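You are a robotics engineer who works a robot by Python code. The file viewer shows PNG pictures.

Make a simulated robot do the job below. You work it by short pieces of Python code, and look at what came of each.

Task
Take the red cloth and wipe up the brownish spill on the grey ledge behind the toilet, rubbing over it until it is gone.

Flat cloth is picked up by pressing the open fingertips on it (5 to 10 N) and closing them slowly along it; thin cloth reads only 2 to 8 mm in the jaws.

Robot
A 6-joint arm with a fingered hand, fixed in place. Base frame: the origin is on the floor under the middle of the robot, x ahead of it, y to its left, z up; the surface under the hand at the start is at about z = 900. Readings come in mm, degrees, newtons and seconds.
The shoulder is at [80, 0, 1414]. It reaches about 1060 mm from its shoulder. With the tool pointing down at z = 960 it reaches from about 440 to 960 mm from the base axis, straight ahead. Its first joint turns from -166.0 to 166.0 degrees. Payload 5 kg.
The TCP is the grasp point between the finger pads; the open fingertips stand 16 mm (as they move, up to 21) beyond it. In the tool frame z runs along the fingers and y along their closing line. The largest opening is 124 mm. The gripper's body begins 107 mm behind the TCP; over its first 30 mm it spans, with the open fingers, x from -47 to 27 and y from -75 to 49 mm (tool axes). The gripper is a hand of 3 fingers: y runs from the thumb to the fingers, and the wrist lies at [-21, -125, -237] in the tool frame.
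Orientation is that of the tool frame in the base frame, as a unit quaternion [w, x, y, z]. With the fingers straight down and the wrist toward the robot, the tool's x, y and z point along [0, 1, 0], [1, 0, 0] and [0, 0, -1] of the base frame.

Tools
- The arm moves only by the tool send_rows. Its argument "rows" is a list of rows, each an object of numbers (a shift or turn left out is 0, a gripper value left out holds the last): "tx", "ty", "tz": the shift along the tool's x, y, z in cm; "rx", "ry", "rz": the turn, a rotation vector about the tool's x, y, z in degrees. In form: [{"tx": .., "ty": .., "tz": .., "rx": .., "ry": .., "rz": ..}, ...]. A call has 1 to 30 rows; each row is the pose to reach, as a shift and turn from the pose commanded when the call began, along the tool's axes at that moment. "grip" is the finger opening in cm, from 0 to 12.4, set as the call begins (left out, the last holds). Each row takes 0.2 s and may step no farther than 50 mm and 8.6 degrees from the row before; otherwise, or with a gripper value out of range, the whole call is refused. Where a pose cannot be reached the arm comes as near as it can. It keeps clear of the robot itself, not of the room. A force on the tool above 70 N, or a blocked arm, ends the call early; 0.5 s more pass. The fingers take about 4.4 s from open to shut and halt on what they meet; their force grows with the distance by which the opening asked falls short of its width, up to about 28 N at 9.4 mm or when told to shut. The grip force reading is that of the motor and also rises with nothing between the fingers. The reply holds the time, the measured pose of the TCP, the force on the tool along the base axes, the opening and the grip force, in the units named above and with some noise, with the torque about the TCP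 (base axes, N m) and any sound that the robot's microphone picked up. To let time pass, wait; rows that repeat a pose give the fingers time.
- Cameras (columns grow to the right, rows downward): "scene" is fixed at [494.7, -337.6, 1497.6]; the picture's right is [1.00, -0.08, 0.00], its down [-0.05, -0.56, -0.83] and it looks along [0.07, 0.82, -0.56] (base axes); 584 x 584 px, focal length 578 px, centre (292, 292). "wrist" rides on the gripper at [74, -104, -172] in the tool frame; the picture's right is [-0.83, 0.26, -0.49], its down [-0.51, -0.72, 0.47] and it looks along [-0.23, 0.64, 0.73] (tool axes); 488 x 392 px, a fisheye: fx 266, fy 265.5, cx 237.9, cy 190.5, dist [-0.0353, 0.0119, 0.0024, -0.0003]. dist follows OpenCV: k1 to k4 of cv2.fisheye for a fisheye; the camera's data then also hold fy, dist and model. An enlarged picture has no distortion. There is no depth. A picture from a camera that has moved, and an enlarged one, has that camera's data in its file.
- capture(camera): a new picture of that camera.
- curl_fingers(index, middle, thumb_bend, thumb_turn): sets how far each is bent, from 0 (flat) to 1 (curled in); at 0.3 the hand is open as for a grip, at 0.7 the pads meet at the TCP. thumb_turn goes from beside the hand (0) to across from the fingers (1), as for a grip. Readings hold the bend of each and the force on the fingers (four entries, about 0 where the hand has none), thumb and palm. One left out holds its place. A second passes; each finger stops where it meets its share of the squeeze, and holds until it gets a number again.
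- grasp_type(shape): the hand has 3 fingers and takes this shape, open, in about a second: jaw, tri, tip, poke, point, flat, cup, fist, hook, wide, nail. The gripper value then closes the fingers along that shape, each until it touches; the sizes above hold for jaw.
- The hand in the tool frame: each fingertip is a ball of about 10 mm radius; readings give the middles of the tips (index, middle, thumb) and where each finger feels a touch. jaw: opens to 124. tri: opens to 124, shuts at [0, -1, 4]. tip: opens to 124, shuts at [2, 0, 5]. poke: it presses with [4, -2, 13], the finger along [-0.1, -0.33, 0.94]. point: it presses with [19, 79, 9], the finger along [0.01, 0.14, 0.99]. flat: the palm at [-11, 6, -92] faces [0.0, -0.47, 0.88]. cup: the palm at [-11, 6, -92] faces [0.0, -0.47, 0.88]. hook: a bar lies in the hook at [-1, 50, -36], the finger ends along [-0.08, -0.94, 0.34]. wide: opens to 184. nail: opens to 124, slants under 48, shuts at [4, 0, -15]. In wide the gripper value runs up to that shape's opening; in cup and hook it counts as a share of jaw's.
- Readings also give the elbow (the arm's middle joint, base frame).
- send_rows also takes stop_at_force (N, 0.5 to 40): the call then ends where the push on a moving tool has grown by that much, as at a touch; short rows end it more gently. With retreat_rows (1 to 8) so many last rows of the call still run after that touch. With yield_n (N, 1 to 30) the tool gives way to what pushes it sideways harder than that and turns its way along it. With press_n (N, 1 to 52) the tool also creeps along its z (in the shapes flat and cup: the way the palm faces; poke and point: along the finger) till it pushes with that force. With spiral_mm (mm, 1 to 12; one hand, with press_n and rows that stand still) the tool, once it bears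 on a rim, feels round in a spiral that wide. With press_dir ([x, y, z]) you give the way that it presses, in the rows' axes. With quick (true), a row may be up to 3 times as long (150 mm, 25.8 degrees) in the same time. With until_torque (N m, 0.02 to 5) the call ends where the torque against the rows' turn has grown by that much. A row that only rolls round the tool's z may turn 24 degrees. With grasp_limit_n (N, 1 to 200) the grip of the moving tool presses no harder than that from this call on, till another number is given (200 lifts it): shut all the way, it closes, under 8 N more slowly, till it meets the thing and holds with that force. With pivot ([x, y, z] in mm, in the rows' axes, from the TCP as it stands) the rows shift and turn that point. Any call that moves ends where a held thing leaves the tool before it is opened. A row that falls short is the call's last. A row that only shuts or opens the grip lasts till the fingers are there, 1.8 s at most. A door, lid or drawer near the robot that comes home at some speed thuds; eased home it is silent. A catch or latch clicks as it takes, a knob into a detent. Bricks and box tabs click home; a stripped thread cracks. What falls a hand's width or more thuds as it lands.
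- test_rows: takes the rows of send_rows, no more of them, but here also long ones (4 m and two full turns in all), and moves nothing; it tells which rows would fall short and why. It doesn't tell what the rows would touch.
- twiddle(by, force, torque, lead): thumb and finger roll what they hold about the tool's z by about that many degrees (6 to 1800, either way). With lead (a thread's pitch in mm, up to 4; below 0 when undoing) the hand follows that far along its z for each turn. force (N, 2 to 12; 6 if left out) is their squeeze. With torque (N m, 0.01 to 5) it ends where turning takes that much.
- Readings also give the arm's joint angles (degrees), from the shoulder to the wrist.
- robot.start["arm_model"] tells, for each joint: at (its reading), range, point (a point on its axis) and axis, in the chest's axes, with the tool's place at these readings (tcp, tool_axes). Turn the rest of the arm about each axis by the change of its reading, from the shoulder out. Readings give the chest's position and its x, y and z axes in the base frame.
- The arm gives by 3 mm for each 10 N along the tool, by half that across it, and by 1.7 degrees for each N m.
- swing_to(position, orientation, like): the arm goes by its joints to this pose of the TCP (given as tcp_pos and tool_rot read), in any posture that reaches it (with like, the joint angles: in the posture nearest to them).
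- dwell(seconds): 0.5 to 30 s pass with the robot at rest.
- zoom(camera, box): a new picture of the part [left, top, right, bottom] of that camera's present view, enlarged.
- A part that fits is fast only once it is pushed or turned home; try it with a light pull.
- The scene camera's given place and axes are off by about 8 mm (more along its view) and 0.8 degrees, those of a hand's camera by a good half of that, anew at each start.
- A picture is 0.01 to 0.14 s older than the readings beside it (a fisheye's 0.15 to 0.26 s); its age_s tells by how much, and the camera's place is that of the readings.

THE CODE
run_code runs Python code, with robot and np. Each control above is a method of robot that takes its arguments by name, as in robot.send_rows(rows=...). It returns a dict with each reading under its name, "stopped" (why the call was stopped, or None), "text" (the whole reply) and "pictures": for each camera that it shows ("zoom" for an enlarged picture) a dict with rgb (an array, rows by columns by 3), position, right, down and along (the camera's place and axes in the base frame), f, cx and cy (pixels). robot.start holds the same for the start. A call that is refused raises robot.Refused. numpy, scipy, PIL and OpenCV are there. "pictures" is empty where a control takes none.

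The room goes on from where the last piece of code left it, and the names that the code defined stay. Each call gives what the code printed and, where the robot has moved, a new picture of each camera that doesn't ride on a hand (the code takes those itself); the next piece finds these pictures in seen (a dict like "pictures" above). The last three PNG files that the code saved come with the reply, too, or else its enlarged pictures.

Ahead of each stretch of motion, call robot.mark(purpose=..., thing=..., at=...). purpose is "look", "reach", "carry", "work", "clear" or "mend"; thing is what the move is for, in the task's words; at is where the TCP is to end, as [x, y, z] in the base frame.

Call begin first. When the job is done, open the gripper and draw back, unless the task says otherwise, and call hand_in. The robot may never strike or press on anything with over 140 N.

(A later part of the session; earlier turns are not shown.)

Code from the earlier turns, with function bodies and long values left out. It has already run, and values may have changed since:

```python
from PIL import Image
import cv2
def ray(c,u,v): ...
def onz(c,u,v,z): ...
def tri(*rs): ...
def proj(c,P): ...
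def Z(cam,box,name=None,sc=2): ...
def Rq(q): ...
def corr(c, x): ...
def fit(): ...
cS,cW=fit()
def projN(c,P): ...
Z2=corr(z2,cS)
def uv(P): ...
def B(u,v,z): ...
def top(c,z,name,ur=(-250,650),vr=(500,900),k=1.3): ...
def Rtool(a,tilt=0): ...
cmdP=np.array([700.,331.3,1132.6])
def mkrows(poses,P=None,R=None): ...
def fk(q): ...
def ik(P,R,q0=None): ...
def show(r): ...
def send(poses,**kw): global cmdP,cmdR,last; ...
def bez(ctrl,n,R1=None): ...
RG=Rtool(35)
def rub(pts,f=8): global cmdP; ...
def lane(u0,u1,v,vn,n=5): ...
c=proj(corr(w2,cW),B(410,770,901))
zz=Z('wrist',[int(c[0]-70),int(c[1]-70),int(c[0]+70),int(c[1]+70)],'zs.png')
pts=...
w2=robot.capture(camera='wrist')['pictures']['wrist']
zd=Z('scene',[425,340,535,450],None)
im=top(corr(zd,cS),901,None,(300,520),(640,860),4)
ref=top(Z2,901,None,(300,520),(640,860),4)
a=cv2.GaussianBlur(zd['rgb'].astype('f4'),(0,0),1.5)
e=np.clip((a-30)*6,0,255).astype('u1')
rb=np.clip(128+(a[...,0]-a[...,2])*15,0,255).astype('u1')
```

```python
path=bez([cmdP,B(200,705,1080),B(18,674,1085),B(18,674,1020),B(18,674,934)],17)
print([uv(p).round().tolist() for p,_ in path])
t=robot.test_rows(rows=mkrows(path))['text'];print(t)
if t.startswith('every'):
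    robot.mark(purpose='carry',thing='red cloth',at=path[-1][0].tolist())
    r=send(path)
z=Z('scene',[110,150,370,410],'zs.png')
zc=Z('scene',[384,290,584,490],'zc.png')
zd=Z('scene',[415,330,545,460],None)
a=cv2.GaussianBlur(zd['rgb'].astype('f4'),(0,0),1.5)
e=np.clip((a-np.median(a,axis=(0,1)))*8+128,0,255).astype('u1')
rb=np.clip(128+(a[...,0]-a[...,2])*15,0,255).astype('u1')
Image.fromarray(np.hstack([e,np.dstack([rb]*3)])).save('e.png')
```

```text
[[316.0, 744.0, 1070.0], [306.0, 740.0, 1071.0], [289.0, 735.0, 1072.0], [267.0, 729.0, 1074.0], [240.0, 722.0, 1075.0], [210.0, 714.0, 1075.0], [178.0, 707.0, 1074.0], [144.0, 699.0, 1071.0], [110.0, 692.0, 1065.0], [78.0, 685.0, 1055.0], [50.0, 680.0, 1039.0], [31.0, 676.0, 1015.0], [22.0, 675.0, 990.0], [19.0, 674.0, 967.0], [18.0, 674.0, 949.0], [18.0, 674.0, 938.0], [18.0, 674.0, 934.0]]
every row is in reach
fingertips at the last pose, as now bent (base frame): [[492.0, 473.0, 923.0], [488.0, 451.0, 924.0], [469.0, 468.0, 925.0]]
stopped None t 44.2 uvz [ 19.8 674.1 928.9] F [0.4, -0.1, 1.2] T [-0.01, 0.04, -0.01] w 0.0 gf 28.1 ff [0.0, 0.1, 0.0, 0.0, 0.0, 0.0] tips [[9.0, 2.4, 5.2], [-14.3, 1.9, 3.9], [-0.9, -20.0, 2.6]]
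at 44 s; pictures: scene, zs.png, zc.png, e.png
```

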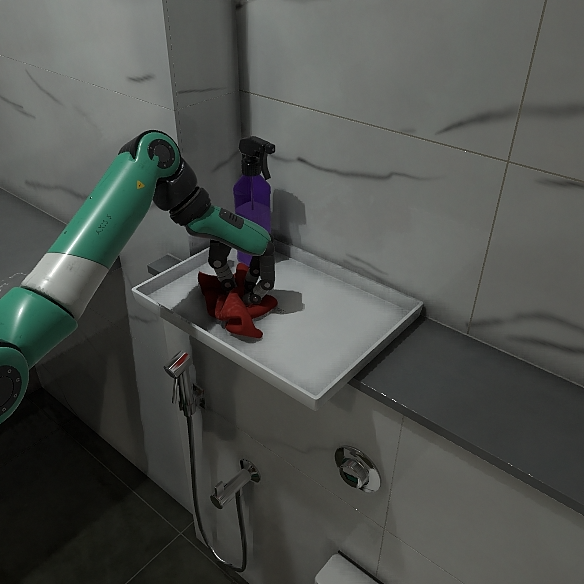

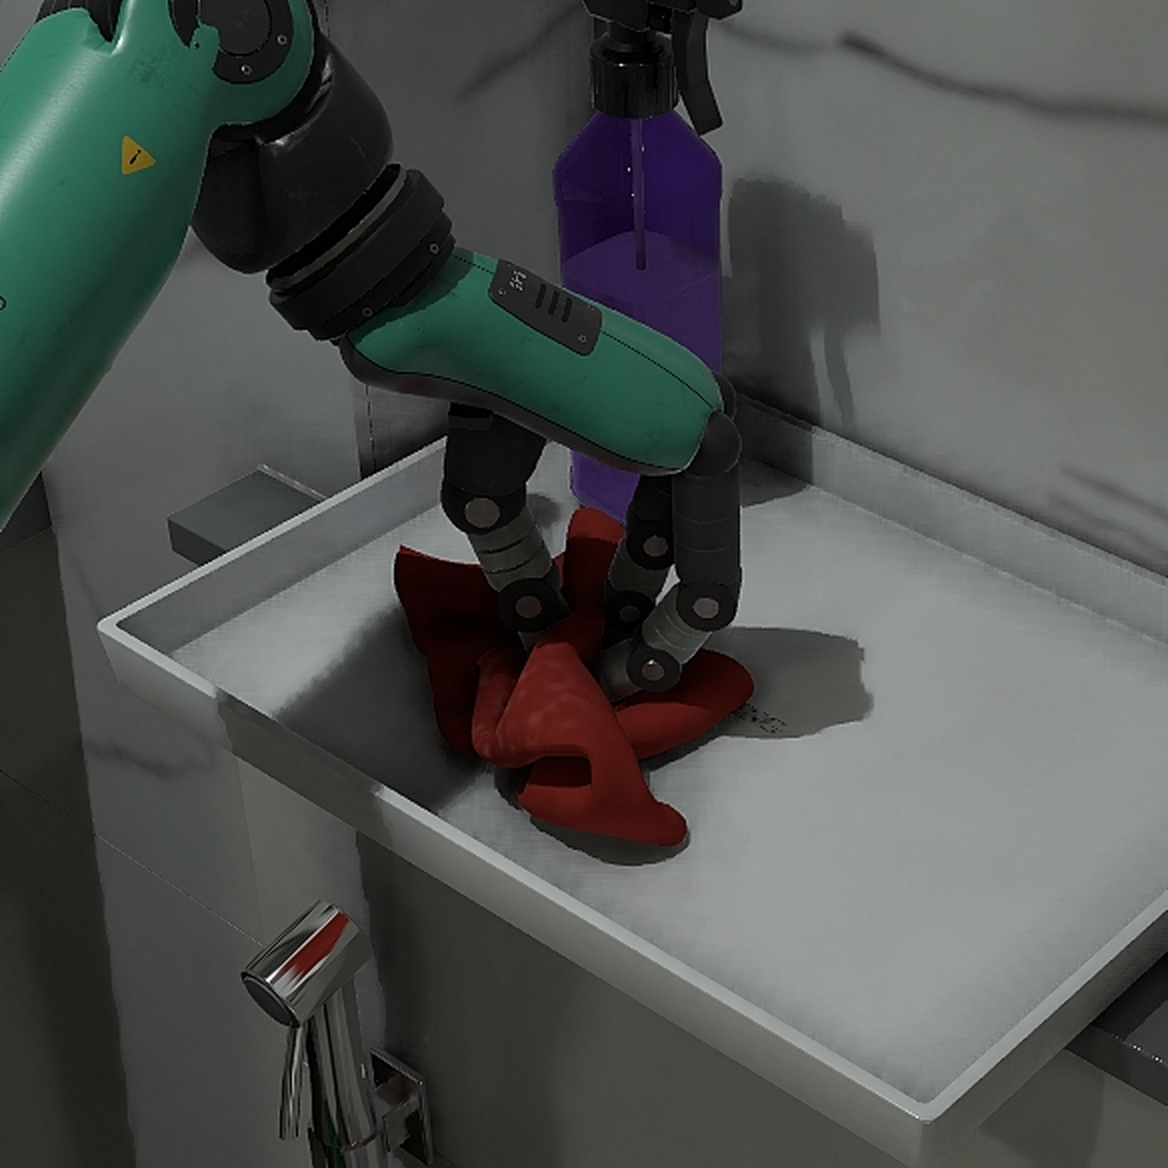

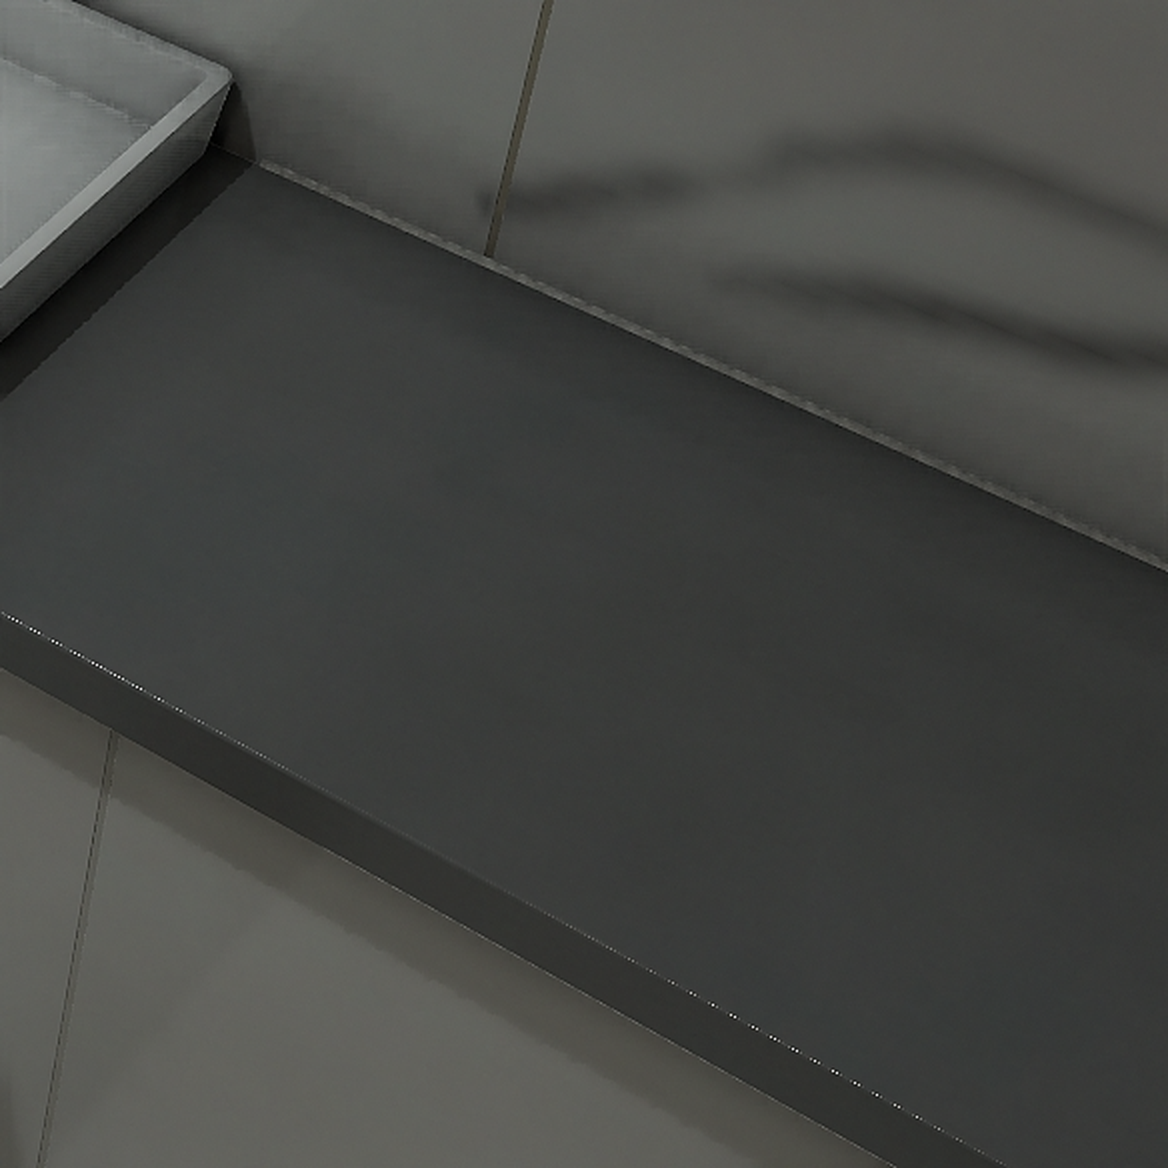

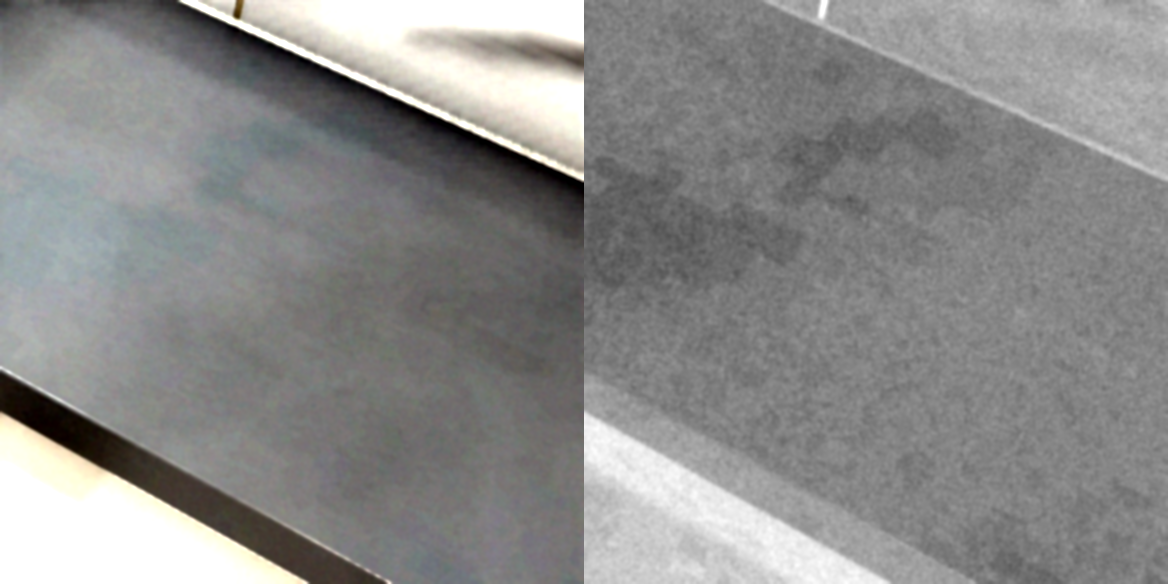

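```python
E=B(70,670,1060)
print(robot.test_rows(rows=mkrows([(E,RG)]))['text'])
robot.mark(purpose='clear',thing='red cloth',at=E.tolist())
slow=[(B(18,674,z),RG) for z in (934.5,935,936,937,938,940,942)]
path=slow+bez([B(18,674,943),B(18,674,1030),E],9)
r=send(path,grip=9.0)
z=Z('scene',[110,150,370,410],'zs.png')
w2=robot.capture(camera='wrist')['pictures']['wrist']
Image.fromarray(w2['rgb']).resize((976,784),Image.LANCZOS).save('w1.png')
```

```text
every row is in reach
fingertips at the last pose, as now bent (base frame): [[526.0, 434.0, 1049.0], [522.0, 411.0, 1050.0], [503.0, 429.0, 1051.0]]
stopped None t 48.4 uvz [  69.9  670.7 1056.3] F [-0.1, 0.6, -0.4] T [0.01, 0.03, 0.03] w 91.7 gf 0.0 ff [0.0, 0.0, 0.0, 0.0, 0.1, 0.0] tips [[7.3, 53.7, 5.2], [-15.2, 54.9, 4.6], [-0.2, -56.0, 4.1]]
at 48 s; pictures: scene, zs.png, w1.png
```

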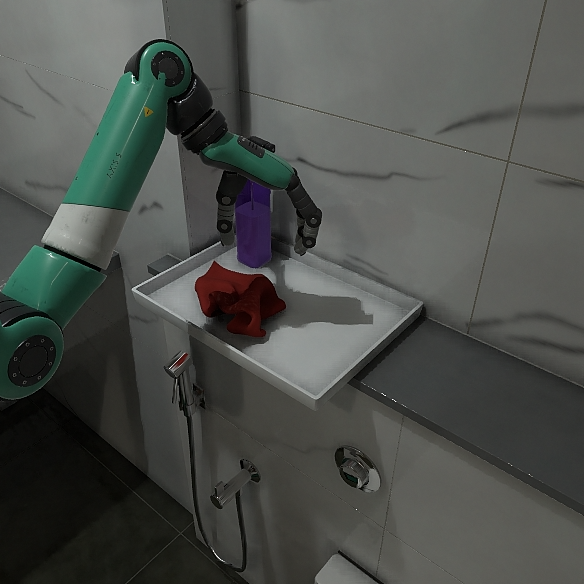

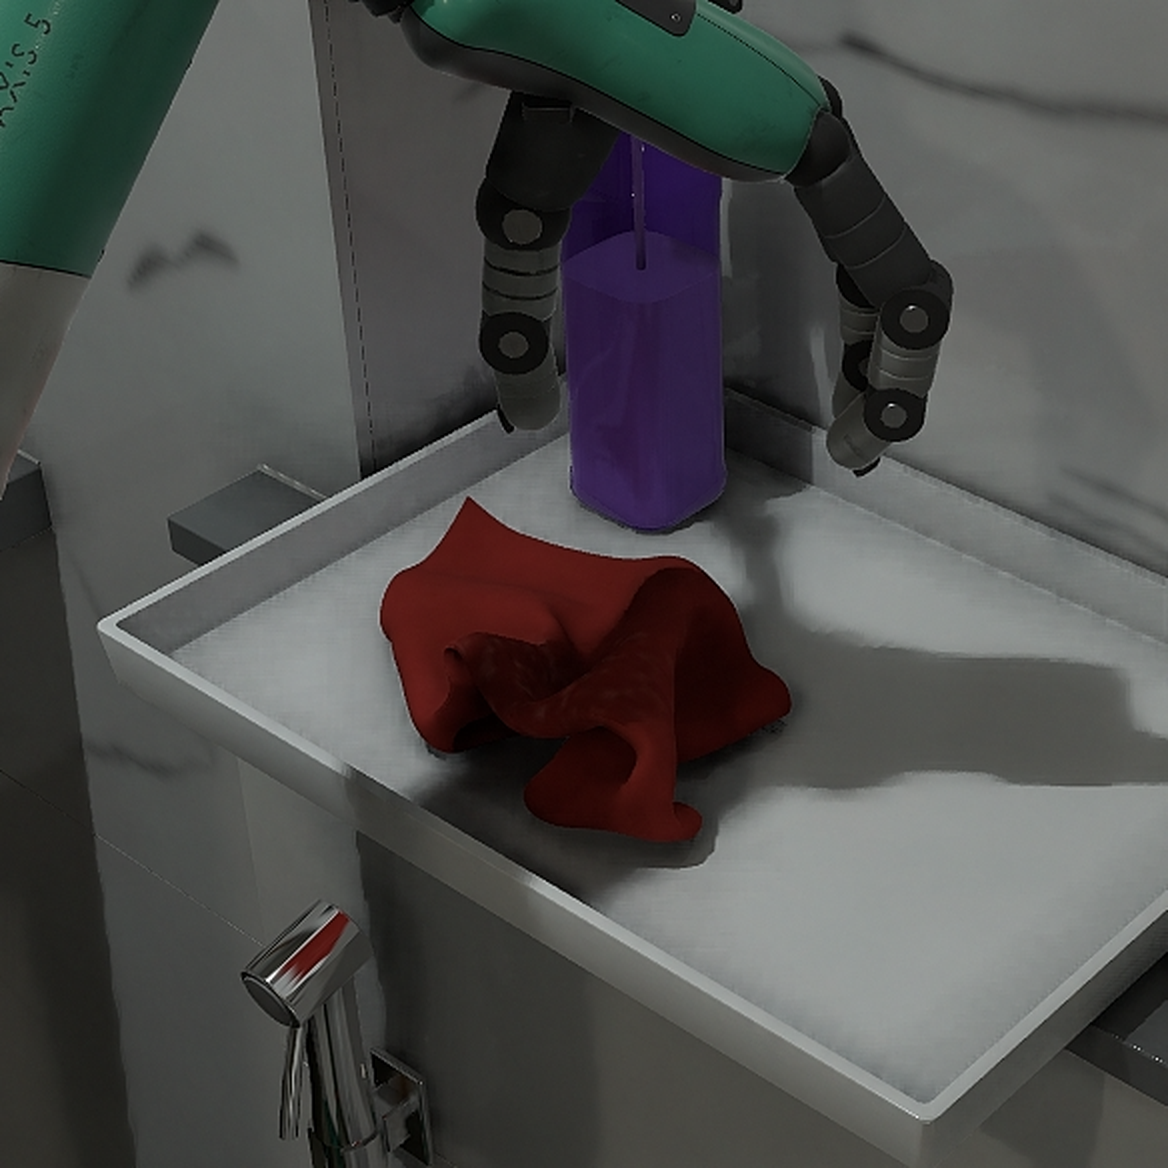

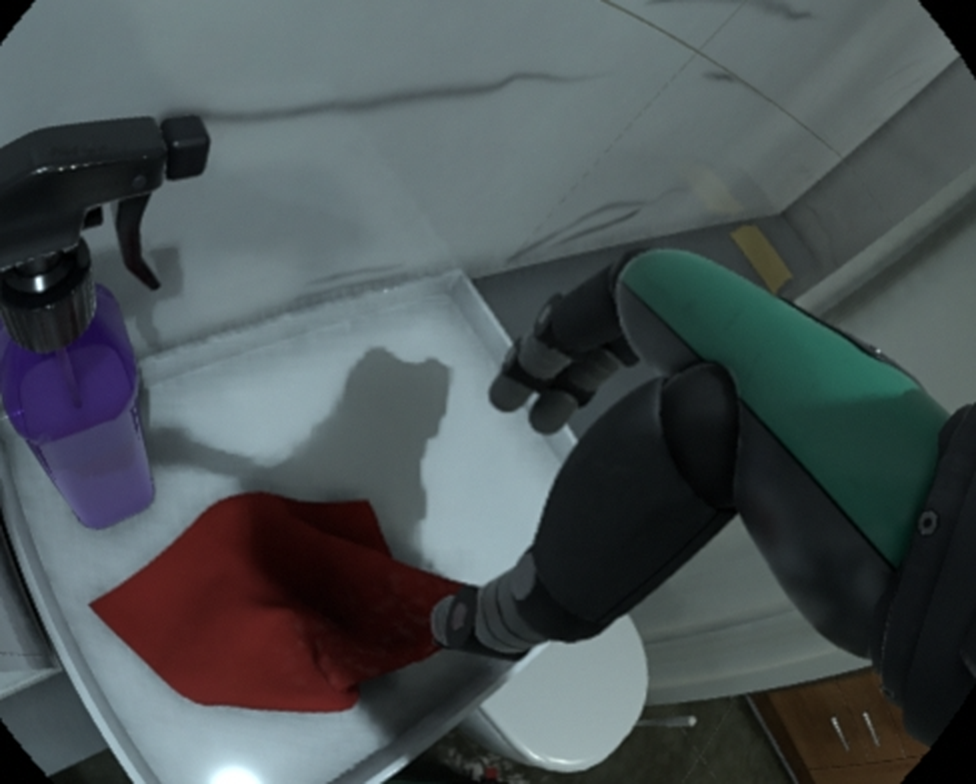

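Request:
hand_in()

```text
Handed in.
```

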